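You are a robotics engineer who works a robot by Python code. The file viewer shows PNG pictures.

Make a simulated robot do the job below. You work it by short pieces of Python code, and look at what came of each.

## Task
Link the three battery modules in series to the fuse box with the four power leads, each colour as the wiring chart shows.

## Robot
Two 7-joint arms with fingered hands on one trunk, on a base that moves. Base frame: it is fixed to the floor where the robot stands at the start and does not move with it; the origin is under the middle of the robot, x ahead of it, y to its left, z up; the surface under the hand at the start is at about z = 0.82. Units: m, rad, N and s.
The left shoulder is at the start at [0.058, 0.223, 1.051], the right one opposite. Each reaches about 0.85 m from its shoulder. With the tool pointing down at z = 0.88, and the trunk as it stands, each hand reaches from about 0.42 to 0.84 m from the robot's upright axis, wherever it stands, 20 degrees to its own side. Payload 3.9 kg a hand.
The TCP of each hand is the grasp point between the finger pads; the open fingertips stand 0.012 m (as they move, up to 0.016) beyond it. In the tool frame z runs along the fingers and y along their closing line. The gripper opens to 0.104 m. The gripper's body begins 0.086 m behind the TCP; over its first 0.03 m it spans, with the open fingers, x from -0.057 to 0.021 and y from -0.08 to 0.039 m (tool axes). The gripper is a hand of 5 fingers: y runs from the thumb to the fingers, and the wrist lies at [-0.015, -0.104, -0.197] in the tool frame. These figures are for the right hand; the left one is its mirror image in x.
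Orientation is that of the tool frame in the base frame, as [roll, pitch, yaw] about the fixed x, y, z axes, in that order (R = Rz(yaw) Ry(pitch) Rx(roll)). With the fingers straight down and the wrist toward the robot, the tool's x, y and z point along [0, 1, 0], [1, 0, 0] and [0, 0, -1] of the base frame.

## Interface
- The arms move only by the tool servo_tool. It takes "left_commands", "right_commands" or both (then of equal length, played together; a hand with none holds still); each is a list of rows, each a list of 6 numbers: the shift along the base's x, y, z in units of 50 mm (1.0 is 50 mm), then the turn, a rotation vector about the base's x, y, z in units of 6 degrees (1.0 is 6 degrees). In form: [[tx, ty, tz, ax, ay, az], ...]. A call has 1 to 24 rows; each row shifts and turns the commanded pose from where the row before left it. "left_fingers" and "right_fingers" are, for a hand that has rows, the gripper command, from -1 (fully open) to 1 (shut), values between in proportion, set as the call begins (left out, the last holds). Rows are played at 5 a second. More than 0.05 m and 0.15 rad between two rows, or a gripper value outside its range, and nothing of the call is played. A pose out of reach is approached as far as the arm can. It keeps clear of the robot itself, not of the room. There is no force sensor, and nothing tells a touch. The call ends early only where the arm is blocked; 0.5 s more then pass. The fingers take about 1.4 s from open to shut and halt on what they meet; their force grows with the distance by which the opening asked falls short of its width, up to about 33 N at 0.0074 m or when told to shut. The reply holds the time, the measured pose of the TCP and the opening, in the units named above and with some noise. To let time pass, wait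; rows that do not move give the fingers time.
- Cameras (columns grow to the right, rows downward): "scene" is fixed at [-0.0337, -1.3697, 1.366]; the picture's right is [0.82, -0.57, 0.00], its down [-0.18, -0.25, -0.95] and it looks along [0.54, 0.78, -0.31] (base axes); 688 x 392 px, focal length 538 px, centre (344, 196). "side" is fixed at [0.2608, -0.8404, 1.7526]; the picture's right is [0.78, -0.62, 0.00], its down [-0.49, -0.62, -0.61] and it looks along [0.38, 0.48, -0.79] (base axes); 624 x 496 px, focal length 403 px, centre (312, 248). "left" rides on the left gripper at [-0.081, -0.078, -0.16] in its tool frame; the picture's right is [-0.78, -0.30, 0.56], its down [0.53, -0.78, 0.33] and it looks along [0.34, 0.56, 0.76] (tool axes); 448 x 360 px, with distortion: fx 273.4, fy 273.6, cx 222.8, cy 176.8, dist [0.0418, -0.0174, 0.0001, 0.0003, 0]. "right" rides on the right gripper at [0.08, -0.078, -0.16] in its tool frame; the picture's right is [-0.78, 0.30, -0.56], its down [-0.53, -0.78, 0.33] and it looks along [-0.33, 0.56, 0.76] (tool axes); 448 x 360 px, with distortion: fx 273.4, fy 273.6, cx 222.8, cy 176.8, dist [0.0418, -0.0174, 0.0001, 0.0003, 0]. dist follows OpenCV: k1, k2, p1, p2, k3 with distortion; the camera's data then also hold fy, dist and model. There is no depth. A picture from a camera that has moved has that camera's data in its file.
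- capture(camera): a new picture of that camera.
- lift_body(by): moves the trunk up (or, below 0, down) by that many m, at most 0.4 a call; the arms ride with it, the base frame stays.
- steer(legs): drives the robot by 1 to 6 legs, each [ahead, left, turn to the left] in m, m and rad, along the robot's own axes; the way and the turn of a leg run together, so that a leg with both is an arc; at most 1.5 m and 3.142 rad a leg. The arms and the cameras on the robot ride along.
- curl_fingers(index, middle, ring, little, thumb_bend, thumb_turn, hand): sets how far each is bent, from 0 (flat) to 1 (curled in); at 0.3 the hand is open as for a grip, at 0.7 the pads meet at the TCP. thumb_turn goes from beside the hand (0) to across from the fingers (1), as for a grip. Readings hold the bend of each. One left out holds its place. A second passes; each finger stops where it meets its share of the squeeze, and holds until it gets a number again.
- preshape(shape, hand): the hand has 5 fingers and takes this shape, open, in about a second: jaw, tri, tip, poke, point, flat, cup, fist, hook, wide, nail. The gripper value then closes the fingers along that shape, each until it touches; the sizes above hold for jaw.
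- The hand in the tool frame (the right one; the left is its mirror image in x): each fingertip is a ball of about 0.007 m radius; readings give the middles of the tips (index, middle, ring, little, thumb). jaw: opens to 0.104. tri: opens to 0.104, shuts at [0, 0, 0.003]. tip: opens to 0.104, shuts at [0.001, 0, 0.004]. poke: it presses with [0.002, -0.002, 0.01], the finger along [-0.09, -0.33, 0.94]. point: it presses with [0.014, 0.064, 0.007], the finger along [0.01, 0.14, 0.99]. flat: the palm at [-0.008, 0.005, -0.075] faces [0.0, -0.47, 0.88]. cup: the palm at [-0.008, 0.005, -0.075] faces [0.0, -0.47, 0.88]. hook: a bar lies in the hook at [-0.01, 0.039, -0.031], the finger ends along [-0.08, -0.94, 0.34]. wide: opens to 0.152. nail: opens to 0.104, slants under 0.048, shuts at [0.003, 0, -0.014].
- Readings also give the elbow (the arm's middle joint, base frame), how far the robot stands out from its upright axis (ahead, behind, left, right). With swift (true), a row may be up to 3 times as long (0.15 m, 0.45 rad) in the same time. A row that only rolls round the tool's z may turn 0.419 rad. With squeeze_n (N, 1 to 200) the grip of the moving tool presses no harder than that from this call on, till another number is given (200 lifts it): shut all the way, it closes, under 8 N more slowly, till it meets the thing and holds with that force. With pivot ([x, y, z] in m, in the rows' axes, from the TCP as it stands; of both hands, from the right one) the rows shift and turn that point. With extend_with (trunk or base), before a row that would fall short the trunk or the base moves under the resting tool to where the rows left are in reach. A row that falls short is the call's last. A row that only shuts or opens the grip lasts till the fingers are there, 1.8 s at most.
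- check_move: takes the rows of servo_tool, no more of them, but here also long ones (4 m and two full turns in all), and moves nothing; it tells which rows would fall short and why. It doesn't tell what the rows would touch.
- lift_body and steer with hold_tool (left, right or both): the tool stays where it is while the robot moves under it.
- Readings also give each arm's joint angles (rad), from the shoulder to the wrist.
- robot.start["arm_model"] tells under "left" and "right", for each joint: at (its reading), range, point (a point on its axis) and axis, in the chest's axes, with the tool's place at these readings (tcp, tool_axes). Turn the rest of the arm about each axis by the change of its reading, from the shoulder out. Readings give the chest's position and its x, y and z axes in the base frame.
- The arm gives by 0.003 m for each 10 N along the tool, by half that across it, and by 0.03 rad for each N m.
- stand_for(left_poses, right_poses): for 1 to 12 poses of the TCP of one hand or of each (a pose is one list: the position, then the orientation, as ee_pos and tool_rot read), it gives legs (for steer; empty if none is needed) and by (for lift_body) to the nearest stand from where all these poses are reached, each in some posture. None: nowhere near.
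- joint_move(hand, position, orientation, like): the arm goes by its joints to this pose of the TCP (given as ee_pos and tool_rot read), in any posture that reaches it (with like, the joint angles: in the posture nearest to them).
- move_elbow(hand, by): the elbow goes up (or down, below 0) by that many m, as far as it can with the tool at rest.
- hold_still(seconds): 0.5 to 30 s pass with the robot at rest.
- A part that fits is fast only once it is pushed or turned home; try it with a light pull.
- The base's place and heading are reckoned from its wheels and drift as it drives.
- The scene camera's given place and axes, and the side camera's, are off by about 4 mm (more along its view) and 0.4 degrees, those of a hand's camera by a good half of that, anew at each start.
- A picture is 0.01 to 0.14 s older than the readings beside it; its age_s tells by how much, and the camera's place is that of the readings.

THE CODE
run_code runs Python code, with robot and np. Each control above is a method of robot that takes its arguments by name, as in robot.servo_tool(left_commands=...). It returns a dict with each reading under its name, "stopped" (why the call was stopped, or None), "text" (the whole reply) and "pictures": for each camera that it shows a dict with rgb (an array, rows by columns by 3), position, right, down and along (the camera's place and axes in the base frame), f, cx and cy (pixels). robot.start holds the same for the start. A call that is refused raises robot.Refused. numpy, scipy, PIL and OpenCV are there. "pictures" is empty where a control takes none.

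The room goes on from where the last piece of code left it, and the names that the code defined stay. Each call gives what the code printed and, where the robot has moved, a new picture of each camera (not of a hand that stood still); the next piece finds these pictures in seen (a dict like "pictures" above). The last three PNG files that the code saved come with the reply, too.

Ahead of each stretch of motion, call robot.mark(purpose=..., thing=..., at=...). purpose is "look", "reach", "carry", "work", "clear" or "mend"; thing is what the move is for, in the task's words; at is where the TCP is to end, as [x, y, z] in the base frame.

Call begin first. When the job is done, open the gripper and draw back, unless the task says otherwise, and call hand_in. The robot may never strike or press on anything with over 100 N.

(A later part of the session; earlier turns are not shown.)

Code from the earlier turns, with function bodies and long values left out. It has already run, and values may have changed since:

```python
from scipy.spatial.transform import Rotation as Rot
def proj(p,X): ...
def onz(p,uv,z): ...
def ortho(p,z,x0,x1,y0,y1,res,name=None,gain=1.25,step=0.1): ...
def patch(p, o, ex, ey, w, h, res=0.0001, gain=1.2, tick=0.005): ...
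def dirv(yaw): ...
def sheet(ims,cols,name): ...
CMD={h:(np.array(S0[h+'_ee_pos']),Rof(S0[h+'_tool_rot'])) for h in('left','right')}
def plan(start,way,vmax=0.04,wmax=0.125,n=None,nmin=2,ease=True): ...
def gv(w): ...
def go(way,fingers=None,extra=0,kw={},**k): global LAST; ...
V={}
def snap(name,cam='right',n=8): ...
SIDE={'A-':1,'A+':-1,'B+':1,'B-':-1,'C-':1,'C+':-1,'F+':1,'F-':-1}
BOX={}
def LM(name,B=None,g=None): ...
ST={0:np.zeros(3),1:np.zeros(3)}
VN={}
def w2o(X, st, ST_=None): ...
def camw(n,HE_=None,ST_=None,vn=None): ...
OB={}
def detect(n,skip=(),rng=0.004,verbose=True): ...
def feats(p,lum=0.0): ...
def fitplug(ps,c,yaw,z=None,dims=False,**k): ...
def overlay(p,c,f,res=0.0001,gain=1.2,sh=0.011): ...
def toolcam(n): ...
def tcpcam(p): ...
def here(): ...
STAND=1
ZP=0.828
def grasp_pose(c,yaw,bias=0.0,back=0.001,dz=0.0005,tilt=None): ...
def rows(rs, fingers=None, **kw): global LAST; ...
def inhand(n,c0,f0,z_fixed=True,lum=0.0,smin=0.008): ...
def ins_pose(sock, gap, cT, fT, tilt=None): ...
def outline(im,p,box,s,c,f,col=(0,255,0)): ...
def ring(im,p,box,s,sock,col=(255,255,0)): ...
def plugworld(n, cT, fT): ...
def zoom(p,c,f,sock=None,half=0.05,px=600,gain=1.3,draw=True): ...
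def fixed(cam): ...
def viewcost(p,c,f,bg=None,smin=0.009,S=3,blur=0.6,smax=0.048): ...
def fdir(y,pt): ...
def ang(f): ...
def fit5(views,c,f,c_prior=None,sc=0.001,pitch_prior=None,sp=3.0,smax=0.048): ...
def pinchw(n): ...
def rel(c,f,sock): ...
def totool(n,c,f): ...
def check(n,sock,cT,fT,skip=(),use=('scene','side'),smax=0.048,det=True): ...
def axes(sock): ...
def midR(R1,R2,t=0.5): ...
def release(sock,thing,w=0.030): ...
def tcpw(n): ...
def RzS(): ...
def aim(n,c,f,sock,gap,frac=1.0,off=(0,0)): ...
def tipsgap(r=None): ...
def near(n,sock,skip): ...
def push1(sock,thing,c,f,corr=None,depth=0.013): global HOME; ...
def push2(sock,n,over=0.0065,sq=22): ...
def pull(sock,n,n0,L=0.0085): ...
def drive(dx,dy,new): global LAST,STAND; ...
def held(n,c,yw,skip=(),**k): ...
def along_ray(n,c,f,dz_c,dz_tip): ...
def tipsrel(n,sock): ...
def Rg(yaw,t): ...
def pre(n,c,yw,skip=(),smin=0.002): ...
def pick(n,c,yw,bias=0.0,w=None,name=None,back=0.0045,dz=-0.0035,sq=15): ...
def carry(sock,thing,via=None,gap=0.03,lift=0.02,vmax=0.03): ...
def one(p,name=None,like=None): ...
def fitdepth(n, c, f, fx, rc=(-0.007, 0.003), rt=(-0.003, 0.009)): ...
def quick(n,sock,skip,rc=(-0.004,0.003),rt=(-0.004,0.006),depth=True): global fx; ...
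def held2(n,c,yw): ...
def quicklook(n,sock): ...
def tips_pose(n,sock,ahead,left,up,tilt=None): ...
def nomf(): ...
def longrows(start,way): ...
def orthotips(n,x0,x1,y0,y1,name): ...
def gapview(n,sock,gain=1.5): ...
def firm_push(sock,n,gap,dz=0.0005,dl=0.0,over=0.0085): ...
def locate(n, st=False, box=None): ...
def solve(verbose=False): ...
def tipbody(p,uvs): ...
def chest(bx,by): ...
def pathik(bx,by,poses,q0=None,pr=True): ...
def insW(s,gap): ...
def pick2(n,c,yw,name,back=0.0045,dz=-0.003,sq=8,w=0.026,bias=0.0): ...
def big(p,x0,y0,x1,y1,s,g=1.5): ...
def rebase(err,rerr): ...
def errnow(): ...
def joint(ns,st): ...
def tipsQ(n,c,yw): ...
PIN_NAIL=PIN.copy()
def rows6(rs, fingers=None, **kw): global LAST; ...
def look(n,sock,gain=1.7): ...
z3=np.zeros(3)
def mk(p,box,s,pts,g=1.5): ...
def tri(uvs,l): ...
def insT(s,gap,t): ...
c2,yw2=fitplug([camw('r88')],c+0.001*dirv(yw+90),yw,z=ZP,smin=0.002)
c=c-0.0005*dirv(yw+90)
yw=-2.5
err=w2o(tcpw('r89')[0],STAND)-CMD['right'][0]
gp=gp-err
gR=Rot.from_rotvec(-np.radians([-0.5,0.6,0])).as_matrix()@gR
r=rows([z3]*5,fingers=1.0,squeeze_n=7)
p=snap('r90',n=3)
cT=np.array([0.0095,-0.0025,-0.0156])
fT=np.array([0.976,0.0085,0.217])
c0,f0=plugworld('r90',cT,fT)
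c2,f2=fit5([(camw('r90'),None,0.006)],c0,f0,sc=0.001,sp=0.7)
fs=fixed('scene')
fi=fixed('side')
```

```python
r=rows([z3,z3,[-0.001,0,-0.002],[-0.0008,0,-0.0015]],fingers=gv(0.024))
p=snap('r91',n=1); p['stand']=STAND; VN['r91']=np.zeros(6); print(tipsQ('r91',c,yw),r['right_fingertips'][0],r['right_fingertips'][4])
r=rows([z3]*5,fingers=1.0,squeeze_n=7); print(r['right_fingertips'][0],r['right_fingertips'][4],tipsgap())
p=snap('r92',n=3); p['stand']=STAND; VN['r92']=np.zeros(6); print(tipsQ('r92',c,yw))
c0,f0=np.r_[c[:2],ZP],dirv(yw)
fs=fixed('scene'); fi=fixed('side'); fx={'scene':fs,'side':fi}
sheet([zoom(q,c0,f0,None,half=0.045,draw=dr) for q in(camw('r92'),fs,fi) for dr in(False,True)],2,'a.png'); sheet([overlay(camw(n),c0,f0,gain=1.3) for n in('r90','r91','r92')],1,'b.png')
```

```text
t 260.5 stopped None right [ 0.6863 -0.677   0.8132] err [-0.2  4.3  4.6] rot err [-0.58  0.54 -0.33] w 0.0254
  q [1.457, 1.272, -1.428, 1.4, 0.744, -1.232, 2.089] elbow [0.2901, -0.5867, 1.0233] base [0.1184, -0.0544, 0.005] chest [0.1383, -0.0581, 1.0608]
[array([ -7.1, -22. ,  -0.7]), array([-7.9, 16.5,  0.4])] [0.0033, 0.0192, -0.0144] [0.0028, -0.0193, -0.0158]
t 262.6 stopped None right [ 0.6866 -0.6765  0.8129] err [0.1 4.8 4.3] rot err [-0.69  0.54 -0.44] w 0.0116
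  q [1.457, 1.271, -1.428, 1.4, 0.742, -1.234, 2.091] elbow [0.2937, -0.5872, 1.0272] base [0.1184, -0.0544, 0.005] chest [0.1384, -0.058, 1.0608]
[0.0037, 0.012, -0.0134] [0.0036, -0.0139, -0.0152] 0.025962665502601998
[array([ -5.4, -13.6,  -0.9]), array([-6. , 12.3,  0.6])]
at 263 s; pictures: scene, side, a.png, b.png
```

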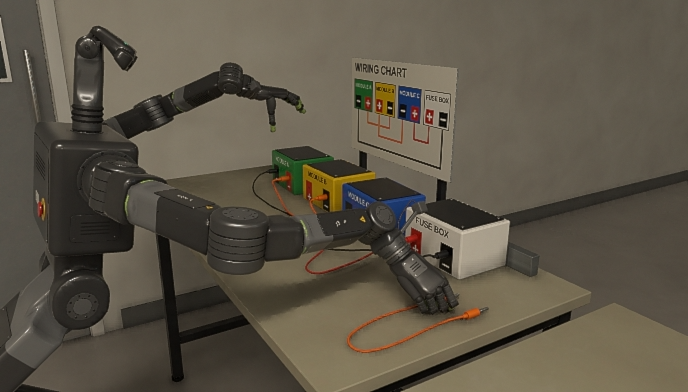

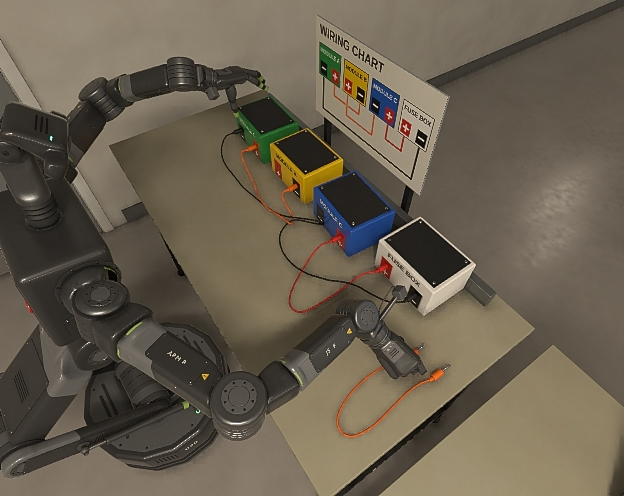

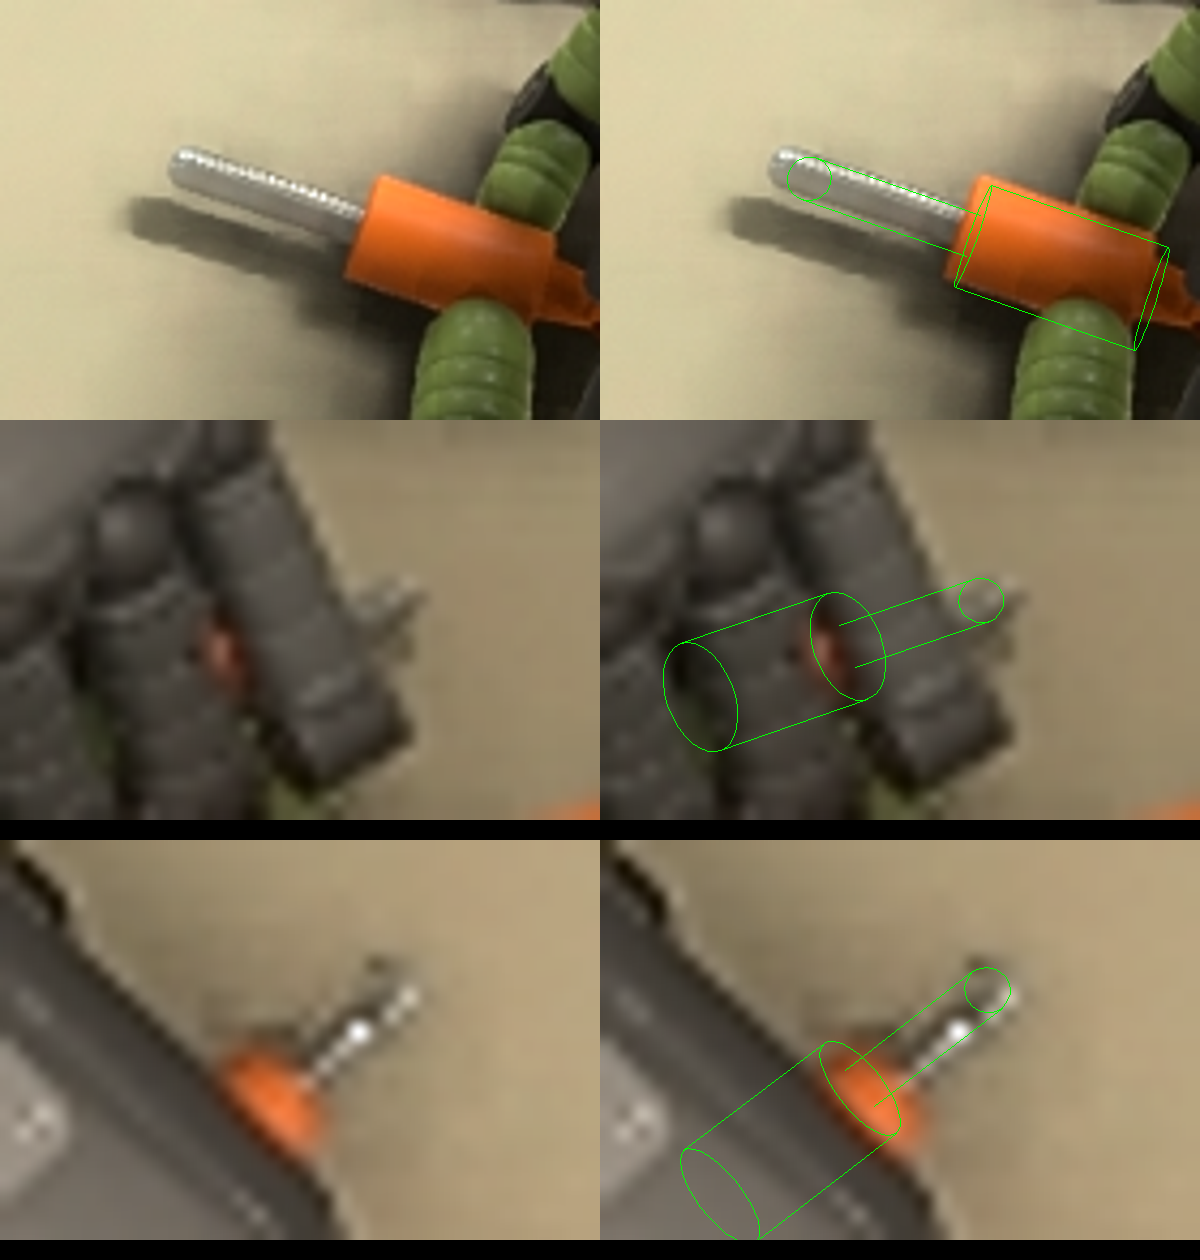

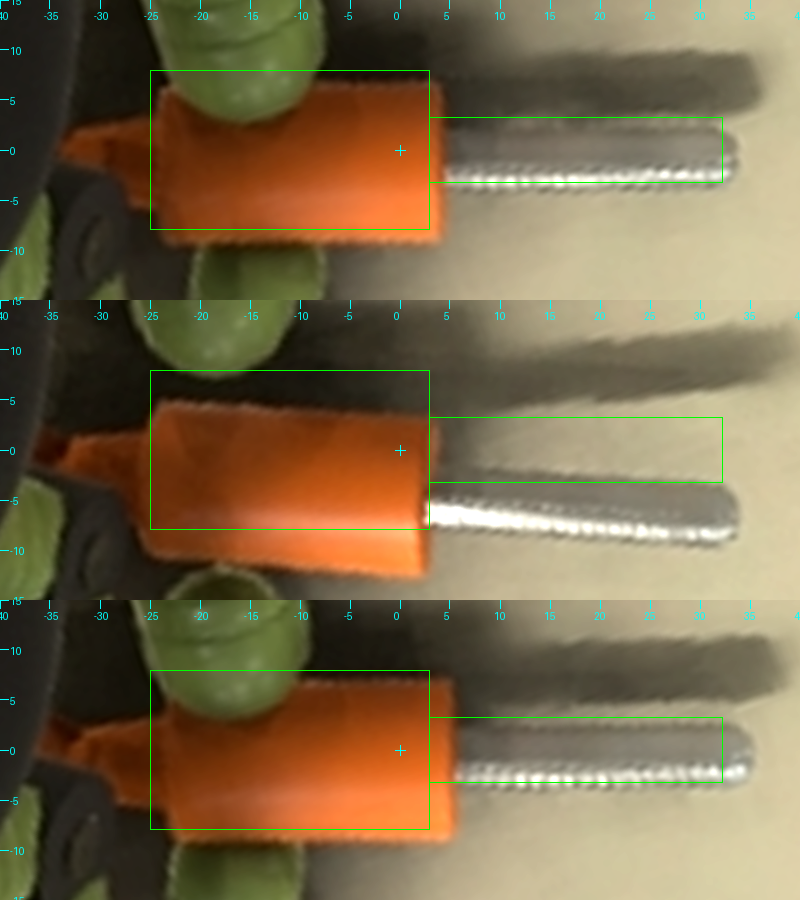

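```python
c2,yw2=fitplug([camw('r92')],c,yw,z=ZP+0.0005,smin=0.002); cT,fT=totool('r92',c2,fdir(yw2,1.0)); print(c2,yw2,cT,fT)
ip,iR=ins_pose('C-',0.011,cT,fT,tilt=24); iR=Rot.from_rotvec(-np.radians([-0.4,0.3,-0.1])).as_matrix()@iR; ip=ip-[0.002,0.003,0.0025]
p0,R0=CMD['right']
wayc=[(p0+[-0.001,0,0.013],R0),(np.array([0.668,-0.655,0.862]),R0),(np.array([0.648,-0.53,0.882]),midR(R0,iR,0.4)),(np.array([0.66,-0.32,0.885]),midR(R0,iR,0.9)),(ip+[-0.014,-0.008,0.027],iR),(ip+[-0.003,0,0.008],iR),(ip,iR)]
rs,_=plan(CMD['right'],wayc,vmax=0.04); t=robot.check_move(right_commands=rs)['text']; print(len(rs),t[:300])
if t.startswith('every'):
    robot.mark(purpose='carry',thing='first plug of the second orange lead to C-',at=list(map(float,ip)))
    r=go(wayc,vmax=0.04); print(tipsgap(),r['right_fingertips'][0],r['right_fingertips'][4])
```

```text
[ 0.6938 -0.6764  0.8285] -3.915235527769161 [ 0.0108 -0.0015 -0.0115] [0.9066 0.0155 0.4216]
16 every row is in reach
right fingertips at the last pose, as now bent (base frame): [[0.72, -0.21, 0.867], [0.695, -0.192, 0.896], [0.677, -0.186, 0.896], [0.665, -0.184, 0.897], [0.722, -0.184, 0.868]]
t 267.2 stopped None right [ 0.7237 -0.1978  0.8531] err [0.9 5.  2.1] rot err [-0.53  0.68 -0.01] w 0.0103
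  q [1.909, 0.25, -1.904, 1.438, 1.23, -1.841, 2.967] elbow [0.4999, -0.341, 1.1034] base [0.1184, -0.0544, 0.005] chest [0.1411, -0.0575, 1.0587]
0.027524716165657367 [0.0034, 0.0123, -0.0128] [0.0031, -0.0151, -0.0154]
at 267 s; pictures: scene, right, side
```

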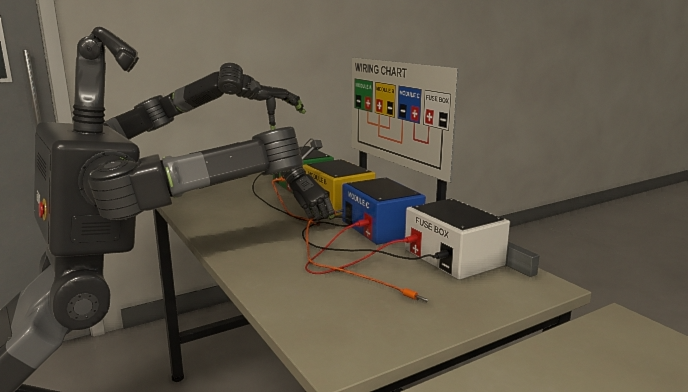

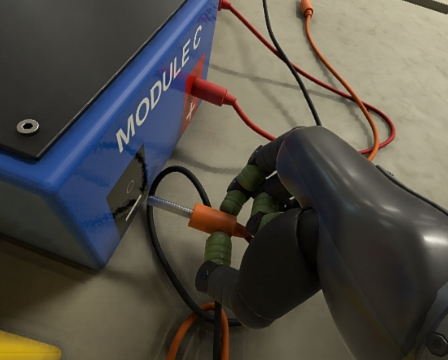

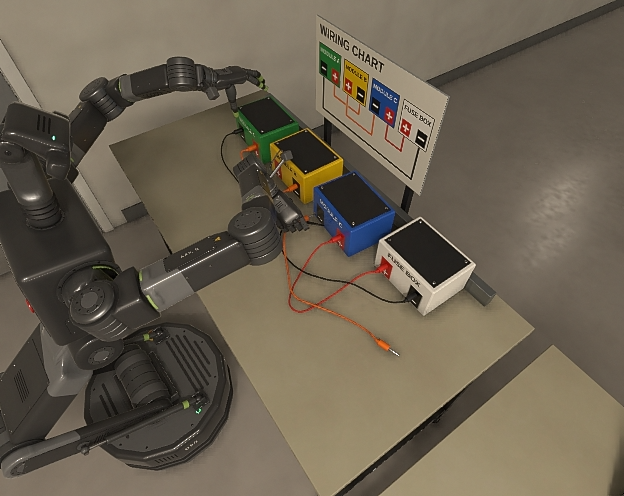

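```python
A_,B_,C_=quick('r93','C-',tuple(k for k in SIDE if k!='C-'),rc=(-0.003,0.003),rt=(-0.004,0.007))
overlay(camw('r93'),*B_,gain=1.4).save('b.png')
```

```text
r93 
carried over: tip: ahead -12.4 left 1.4 up 0.3 mm; yaw 0.0 pitch -0.4
hand fit: tip: ahead -13.9 left -0.3 up 0.6 mm; yaw -5.2 pitch -0.3
scene [-0.0016 -0.0005]
side [-0.003   0.0065]
-0.0015999999999999999 0.00020000000000000052
depth fit: tip: ahead -13.9 left -0.2 up 0.8 mm; yaw -4.1 pitch 2.1
at 267 s; pictures: a.png, b.png
```

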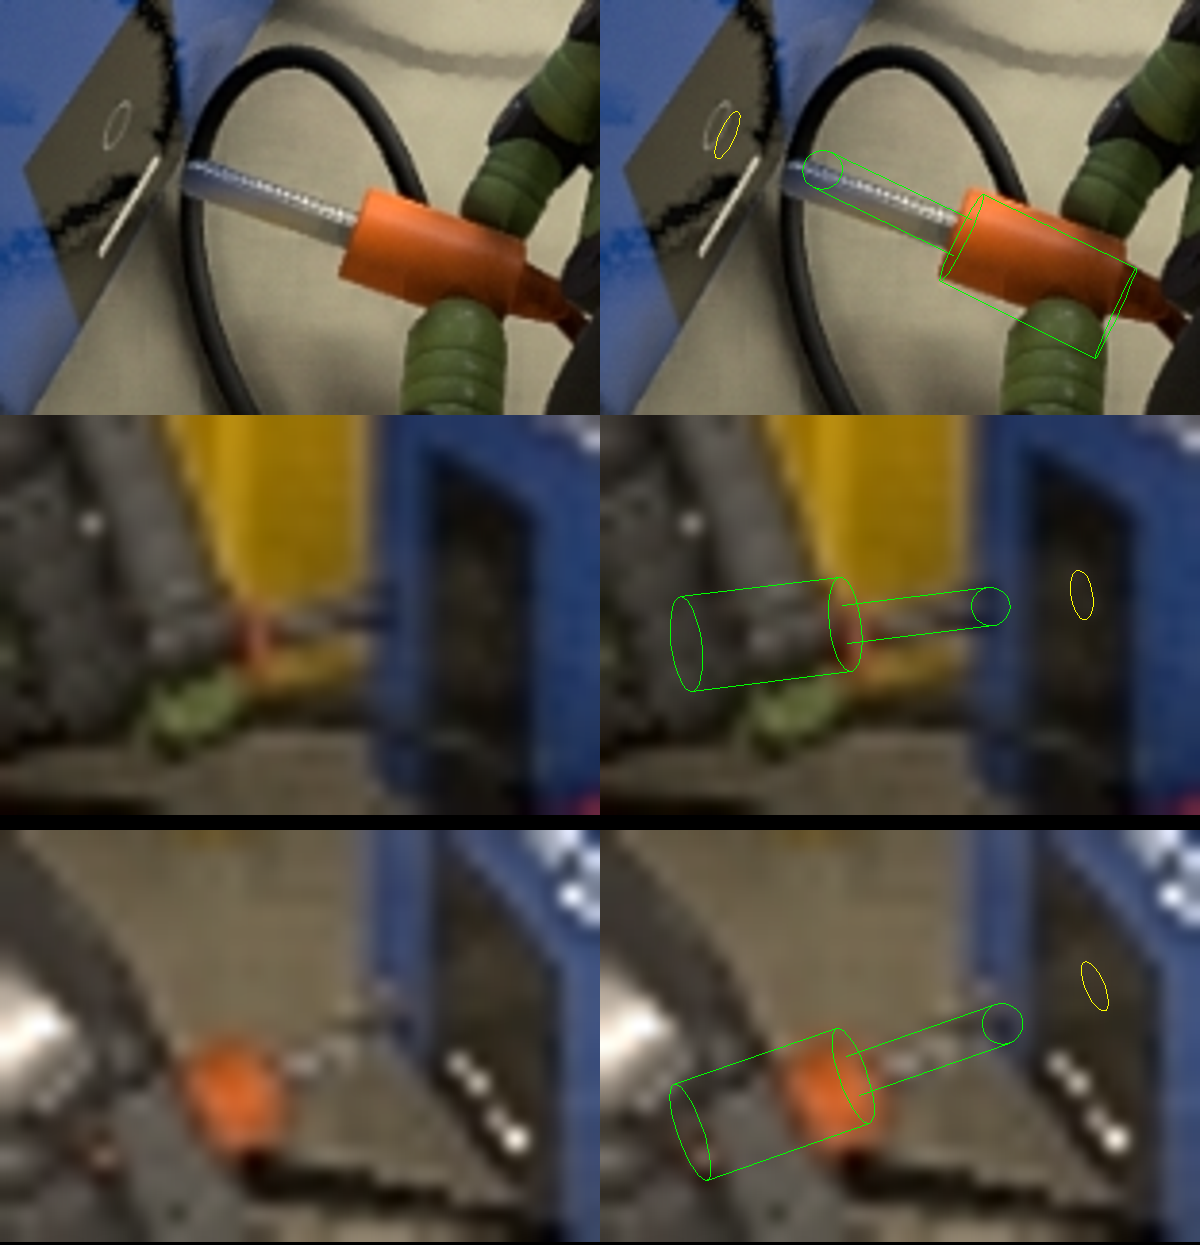

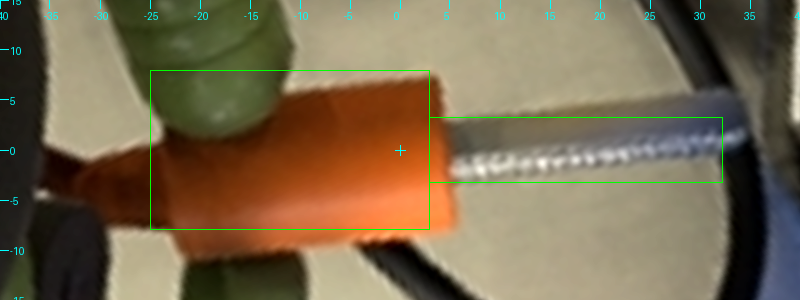

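```python
q=camw('r93'); ywC=BOX['C'][2]
a=patch(q,LM('C-')-[0,0,0.012],dirv(ywC-90),np.array([0,0,1.]),0.06,0.07,res=0.0001,gain=2.0)
b=patch(q,LM('CFL'),dirv(ywC),dirv(ywC+90),0.03,0.03,res=0.00005,gain=1.5)
sheet([a,b],2,'a.png'); overlay(toolcam('r93'),cT,fT,gain=1.6).save('b.png'); print(LM('C-s')-LM('C-'),proj(q,LM('CFL')))
```

```text
[ 0.      0.     -0.0297] [[ 33.9485 130.7979]]
at 267 s; pictures: a.png, b.png
```

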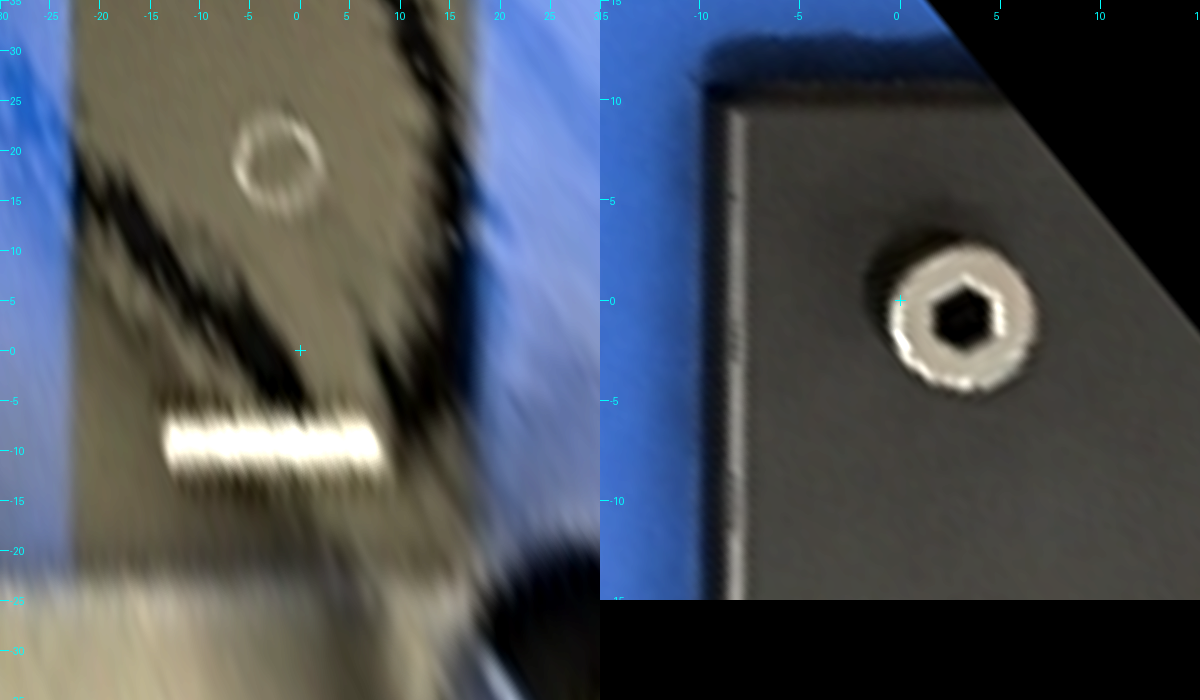

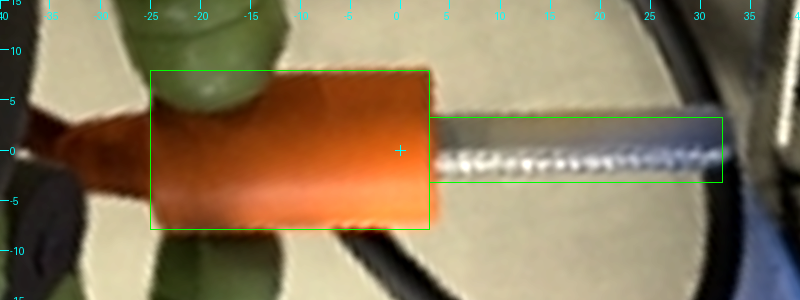

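```python
ex=dirv(ywC-90); o=LM('C-')-[0,0,0.012]
OB['r93']={'C-':proj(q,o-0.0021*ex+[0,0,0.0187])[0],'C-s':proj(q,o-0.0026*ex+[0,0,-0.0093])[0],'CFL':proj(q,LM('CFL')+0.0031*dirv(ywC)-0.0009*dirv(ywC+90))[0]}
ST[5]=ST[4].copy(); STAND=5; V['r93']['stand']=5
locate('r93',st=True)
f1=Rot.from_rotvec([0,0,-np.radians(1.5)]).as_matrix()@fT; c1=cT+0.0005*fT+[0,-0.0001,0]
c0,f0=plugworld('r93',c1,f1); print(rel(c0,f0,'C-'))
fs=fixed('scene'); fi=fixed('side'); fx={'scene':fs,'side':fi}
c3,f3=fitdepth('r93',c0,f0,fx,(-0.003,0.003),(-0.005,0.005)); print(rel(c3,f3,'C-'))
sheet([zoom(q,c0,f0,'C-',half=0.04,draw=dr) for q in(camw('r93'),fs,fi) for dr in(False,True)],2,'a.png'); overlay(toolcam('r93'),c1,f1,gain=1.6).save('b.png')
```

```text
vn [-0.2  0.6  1.  -0.7 -0.1 -0.1] st [-2.5  1.2  7. ] rms 1.21 
tip: ahead -13.9 left 2.9 up -0.9 mm; yaw 1.3 pitch -0.4
scene [-0.0002 -0.0001]
side [-0.0016  0.0048]
-0.0008999999999999998 0.0013000000000000008
tip: ahead -14.3 left 3.5 up 0.4 mm; yaw 2.7 pitch 2.5
at 267 s; pictures: a.png, b.png
```

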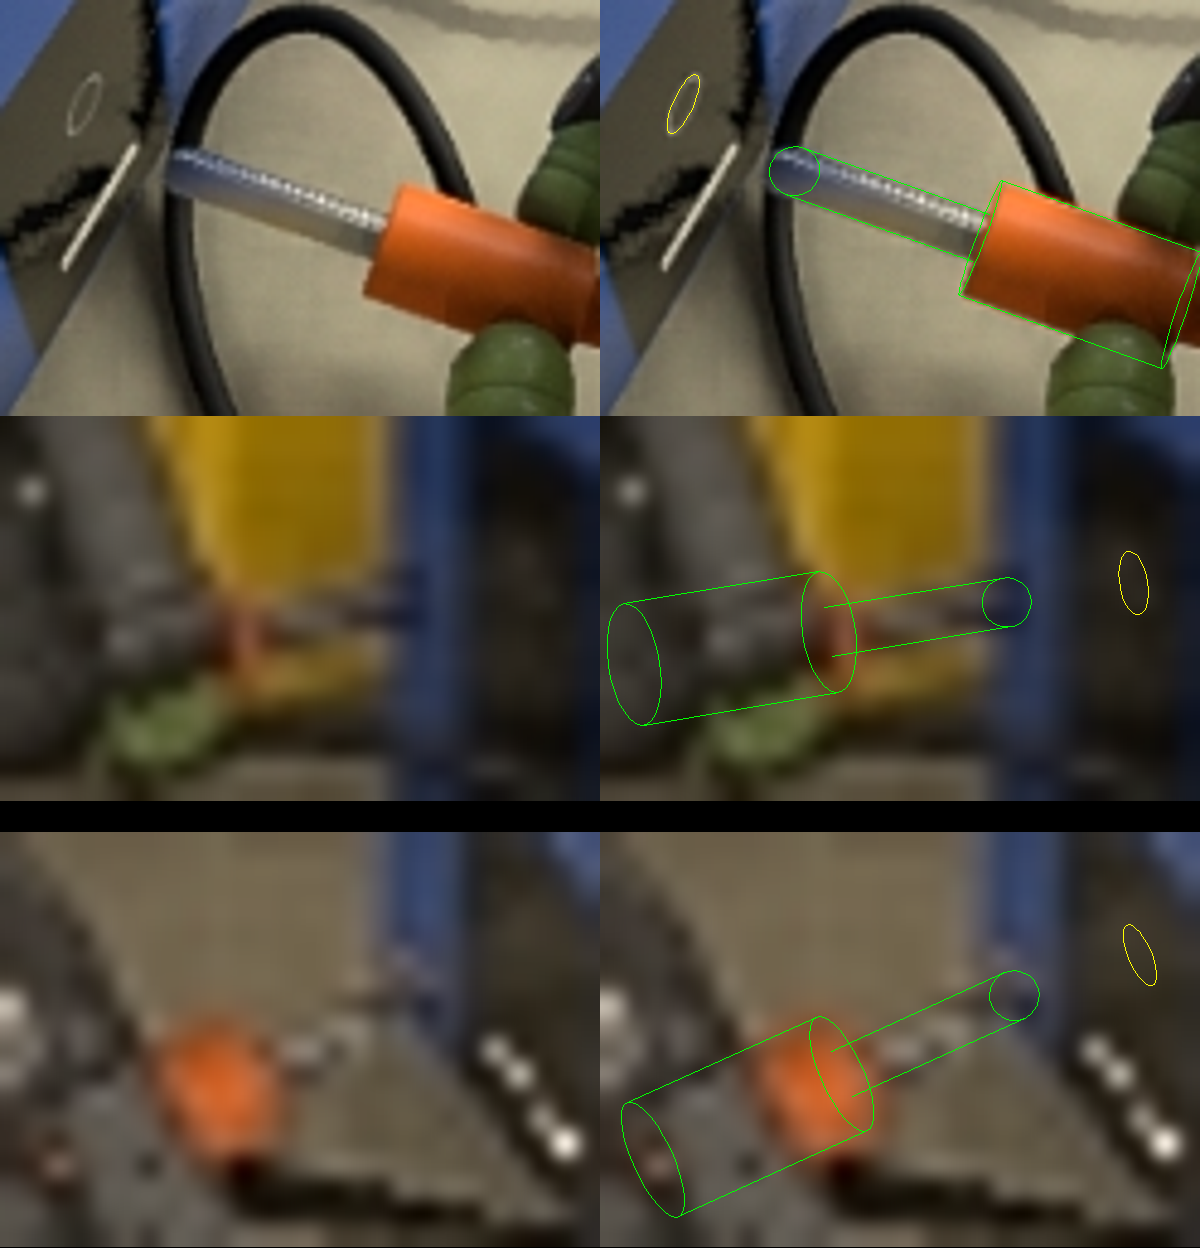

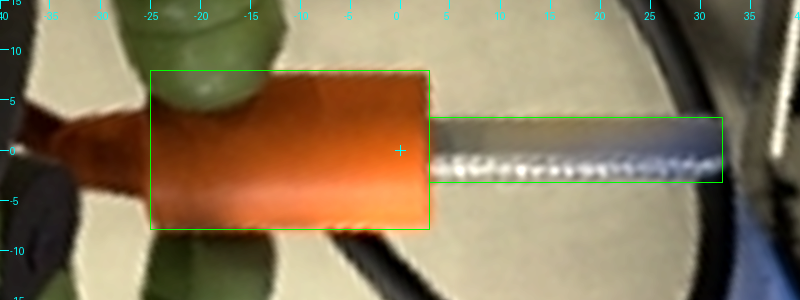

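```python
cT,fT=c1,f1; Fw,Lf,Up=axes('C-')
c4,f4=along_ray('r93',c0,f0,-0.0003,0.0003)
a1,R1=aim('r93',c4,f4,'C-',0.003); print((a1-CMD['right'][0])@np.array([Fw,Lf,Up]).T*1e3)
robot.mark(purpose='work',thing='second orange lead plug into C-',at=list(map(float,a1+0.032*Fw)))
p0,R0=CMD['right']; w=Rot.from_matrix(R1@R0.T).as_rotvec(); d=a1-p0; df=(d@Fw)*Fw; dl=d-df
r=rows6([(0.3*df+0.5*dl,0.3*w),(0.35*df+0.5*dl,0.35*w),(0.35*df,0.35*w),(0.003*Fw,z3),(0.003*Fw,z3),(0.0025*Fw,z3),(0.0015*Fw,z3)]); print(tipsgap(),r['right_fingertips'][0],r['right_fingertips'][4])
```

```text
[10.8666 -1.6065  0.8929]
t 268.8 stopped None right [ 0.7444 -0.2023  0.8535] err [1.2 4.8 1.6] rot err [-0.27  0.86  0.24] w 0.0103
  q [1.904, 0.216, -1.918, 1.318, 1.241, -1.812, 2.906] elbow [0.4972, -0.3331, 1.1001] base [0.1184, -0.0544, 0.005] chest [0.1412, -0.0574, 1.0586]
0.027524716165657367 [0.0034, 0.0123, -0.0128] [0.0031, -0.0151, -0.0154]
at 269 s; pictures: scene, right, side
```

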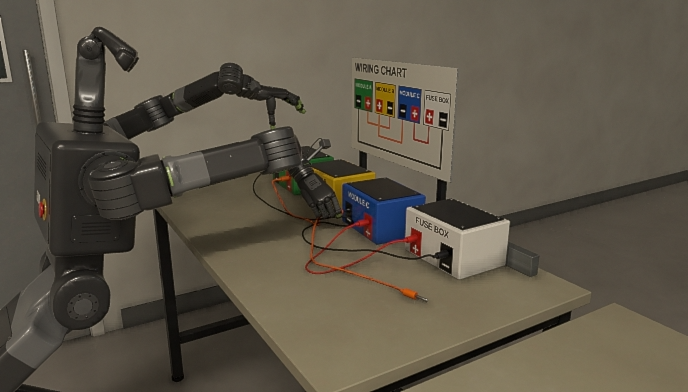

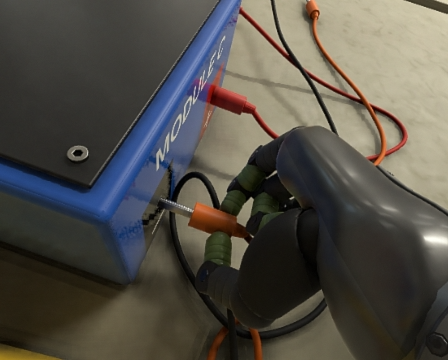

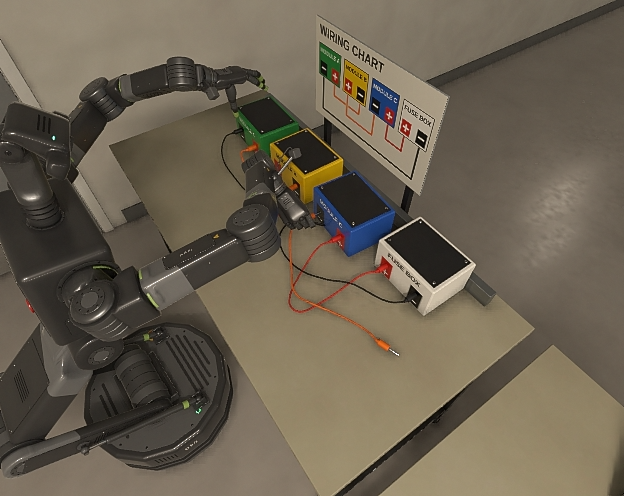

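```python
quicklook('r94','C-'); gapview('r94','C-',1.6).save('b.png'); overlay(toolcam('r94'),cT,fT,gain=1.5).save('c.png')
```

```text
r94 CFL(0.82 0.8 -0.5)
vn [ 0.3  0.6  0.2 -0.3  0.2 -0.1] st [-2.5  1.2  7. ] rms 0.08 
if no slip: tip: ahead 6.8 left 0.5 up -1.0 mm; yaw -0.1 pitch -1.0 [array([-44.3, -13.2,  -2.1]), array([-45.4,  14.2,   0.2])]
at 269 s; pictures: a.png, b.png, c.png
```

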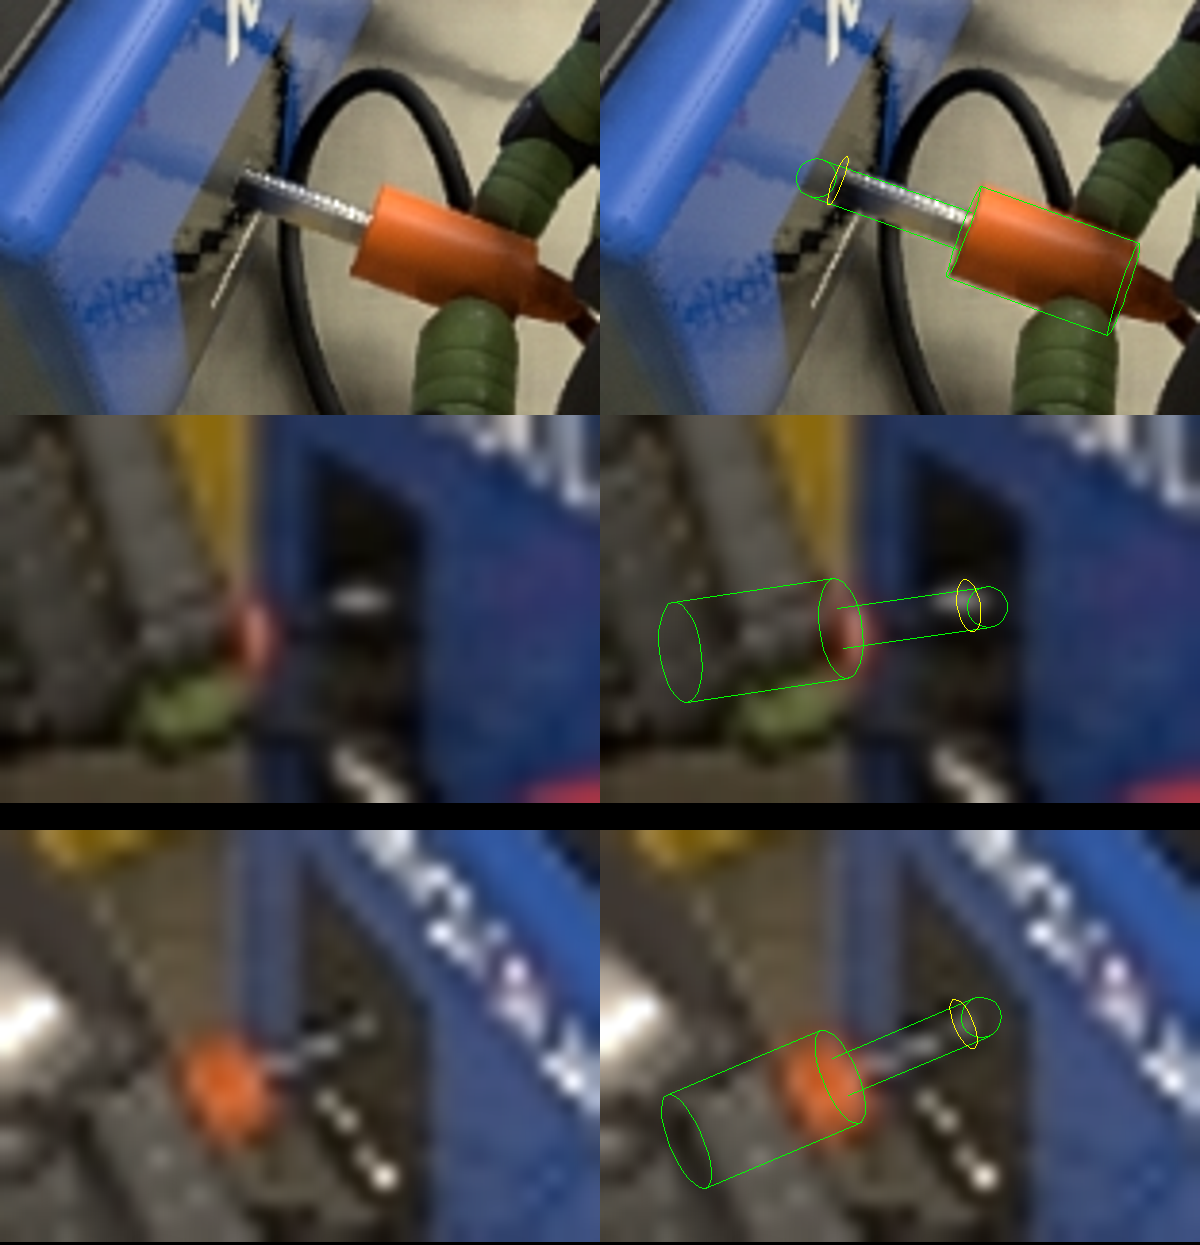

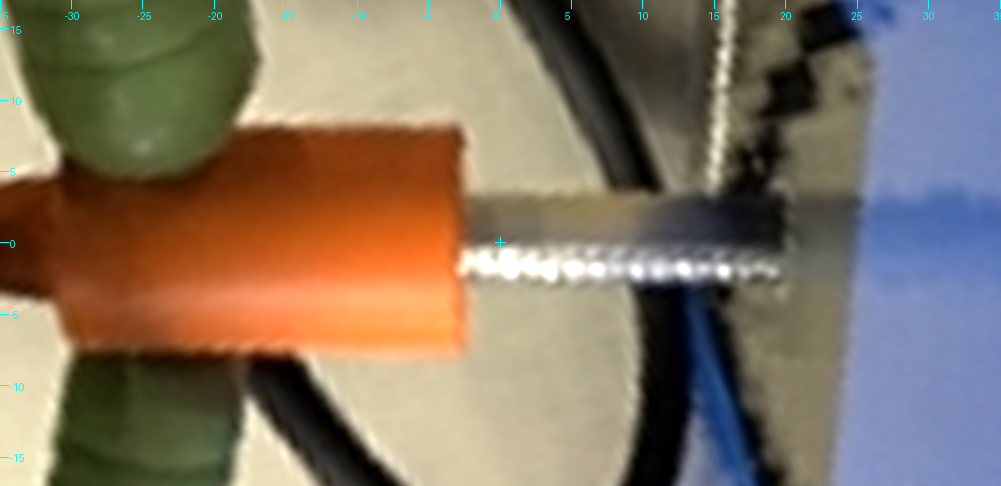

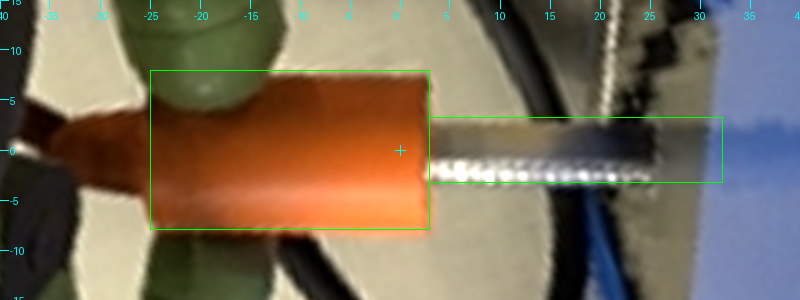

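```python
r=rows([0.0017*Fw,0.0013*Fw,0.0005*Fw,0.001*Fw+0.0002*Lf,0.002*Fw+0.0004*Lf,0.0025*Fw+0.0004*Lf,0.0025*Fw+0.0002*Lf,0.002*Fw],fingers=1.0,squeeze_n=18); print(tipsgap(),r['right_fingertips'][0],r['right_fingertips'][4])
look('r95','C-',1.5)
```

```text
t 270.7 stopped None right [ 0.7569 -0.2031  0.8542] err [0.1 4.6 2.3] rot err [-0.4   0.77  0.13] w 0.0087
  q [1.895, 0.199, -1.916, 1.258, 1.229, -1.799, 2.868] elbow [0.4966, -0.3264, 1.0967] base [0.1183, -0.0544, 0.005] chest [0.1403, -0.0559, 1.0587]
0.023815331196521287 [0.0028, 0.0108, -0.0129] [0.0017, -0.0128, -0.0159]
r95 CFL(0.81 0.2 -0.6)
vn [-0.1  0.5 -0.  -0.2 -0.  -0.1] st [-2.5  1.2  7. ] rms 0.06 
[array([-34.6, -11.4,  -1.3]), array([-36.5,  12.2,   0.9])]
at 271 s; pictures: scene, right, side, a.png
```

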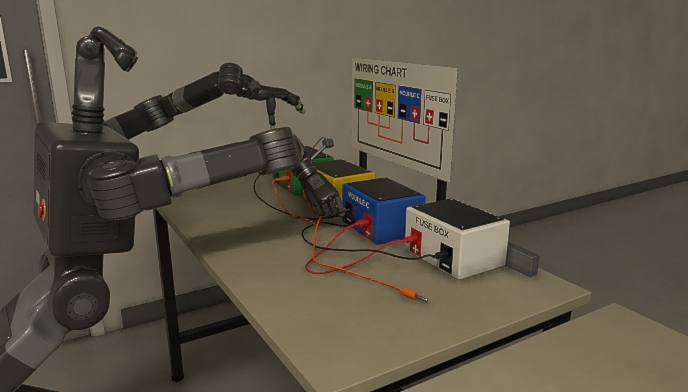

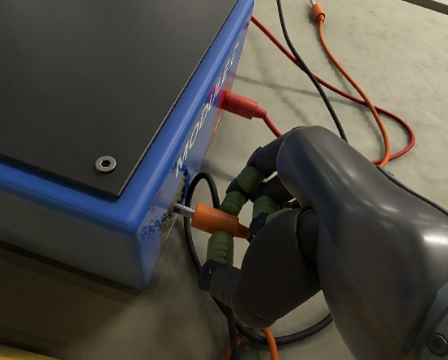

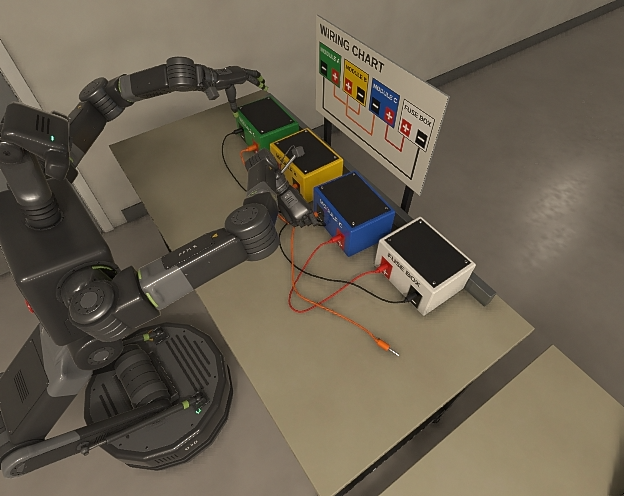

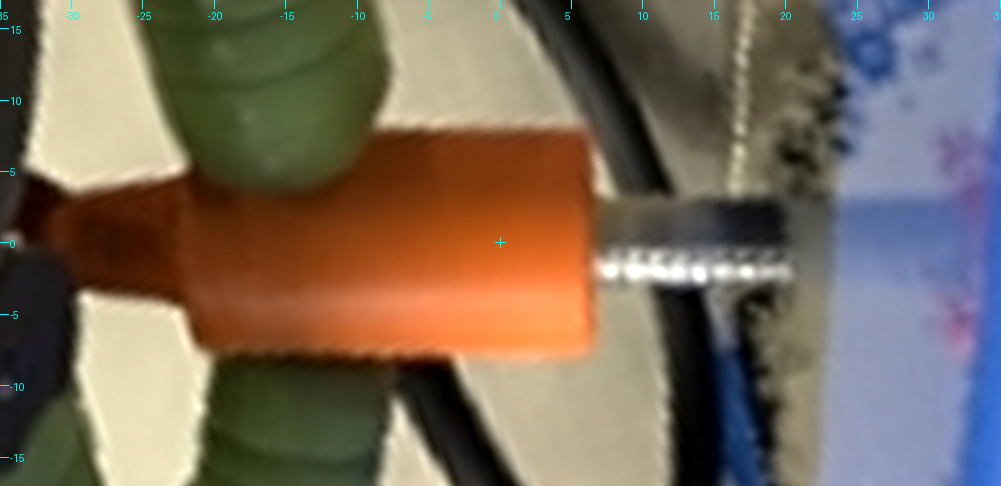

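```python
r=rows([0.002*Fw+0.0002*Lf,0.003*Fw+0.0003*Lf,0.003*Fw+0.0002*Lf,0.003*Fw,0.0025*Fw,0.002*Fw,0.0012*Fw]); print(tipsgap(),r['right_fingertips'][0],r['right_fingertips'][4])
look('r96','C-',1.5)
```

```text
t 272.4 stopped None right [ 0.7699 -0.2044  0.8544] err [-3.5  4.8  2.5] rot err [-0.44  0.83  0.1 ] w 0.0089
  q [1.881, 0.171, -1.916, 1.164, 1.216, -1.777, 2.808] elbow [0.5025, -0.316, 1.0928] base [0.1184, -0.0544, 0.005] chest [0.1386, -0.0577, 1.059]
0.02355886245131543 [0.0028, 0.0108, -0.0129] [0.0006, -0.0125, -0.0156]
r96 CFL(0.76 0.4 0.4)
vn [ 0.4 -0.2  0.1  0.1  0.2  0. ] st [-2.5  1.2  7. ] rms 0.06 
[array([-19.6, -10. ,  -0.1]), array([-22.4,  13.3,   1.5])]
at 272 s; pictures: scene, right, side, a.png
```

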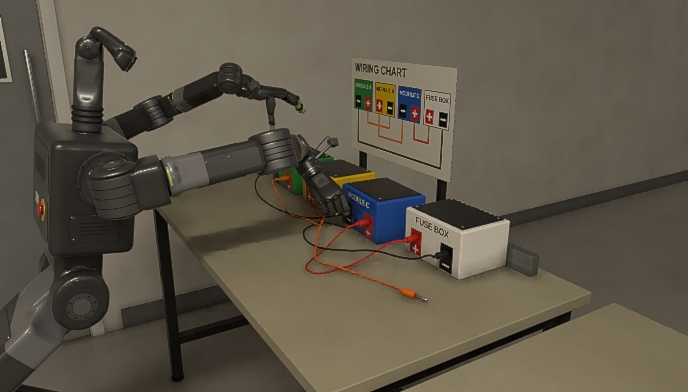

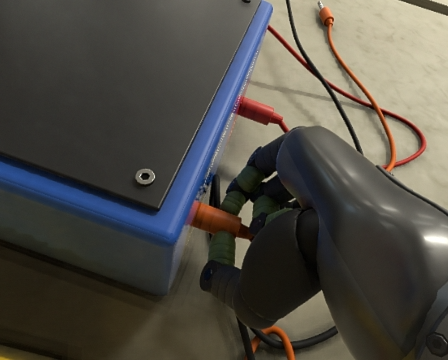

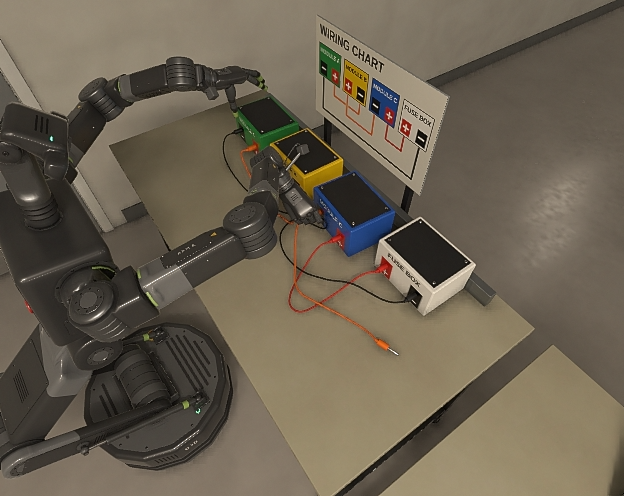

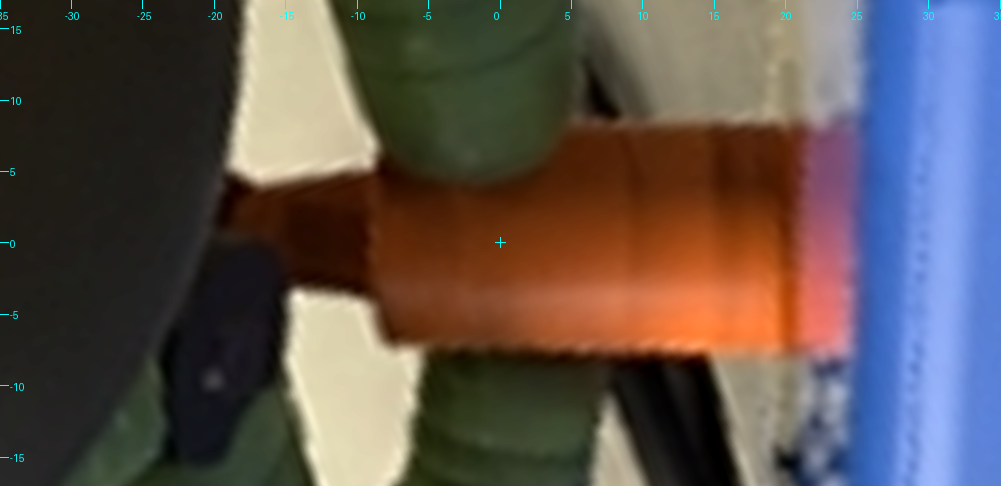

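```python
robot.mark(purpose='work',thing='second orange lead plug in C- (light pull)',at=list(map(float,CMD['right'][0]-0.0095*Fw)))
pull('C-','r97','r96',0.0095); detect('r97',skip=tuple(SIDE))
if OB['r97']: locate('r97')
sheet([gapview('r96','C-',1.5),gapview('r97','C-',1.5)],1,'a.png'); print(tipsrel('r97','C-'))
fs=fixed('scene'); fi=fixed('side')
ortho(fi,0.826,0.45,0.82,-0.72,-0.05,0.0006,'b.png',gain=1.3,step=0.05)
ob,oby=fitplug([fi,fs],onz(fi,(384,346),ZP),-80,z=ZP,smin=-0.016); print(ob,oby)
sheet([overlay(fi,ob,oby),overlay(fs,ob,oby),overlay(camw('r97'),ob,oby)],1,'c.png')
```

```text
t 273.5 stopped None right [ 0.7673 -0.204   0.8537] err [3.3 3.9 1.8] rot err [-0.57  0.62 -0.06] w 0.0088
  q [1.887, 0.183, -1.911, 1.201, 1.213, -1.789, 2.833] elbow [0.5006, -0.3203, 1.0956] base [0.1186, -0.0544, 0.005] chest [0.1419, -0.0579, 1.0587]
[0.0028, 0.0108, -0.0129] [0.0029, -0.0141, -0.0149]
r97 CFL(0.80 0.5 0.2)
vn [ 0.5  0.   0.1 -0.   0.2  0. ] st [-2.5  1.2  7. ] rms 0.06 
[array([-21.9, -10.8,  -0.7]), array([-22.3,  14.2,   1. ])]
[ 0.6545 -0.6162  0.828 ] -74.99495372168013
at 274 s; pictures: scene, side, a.png, b.png, c.png
```

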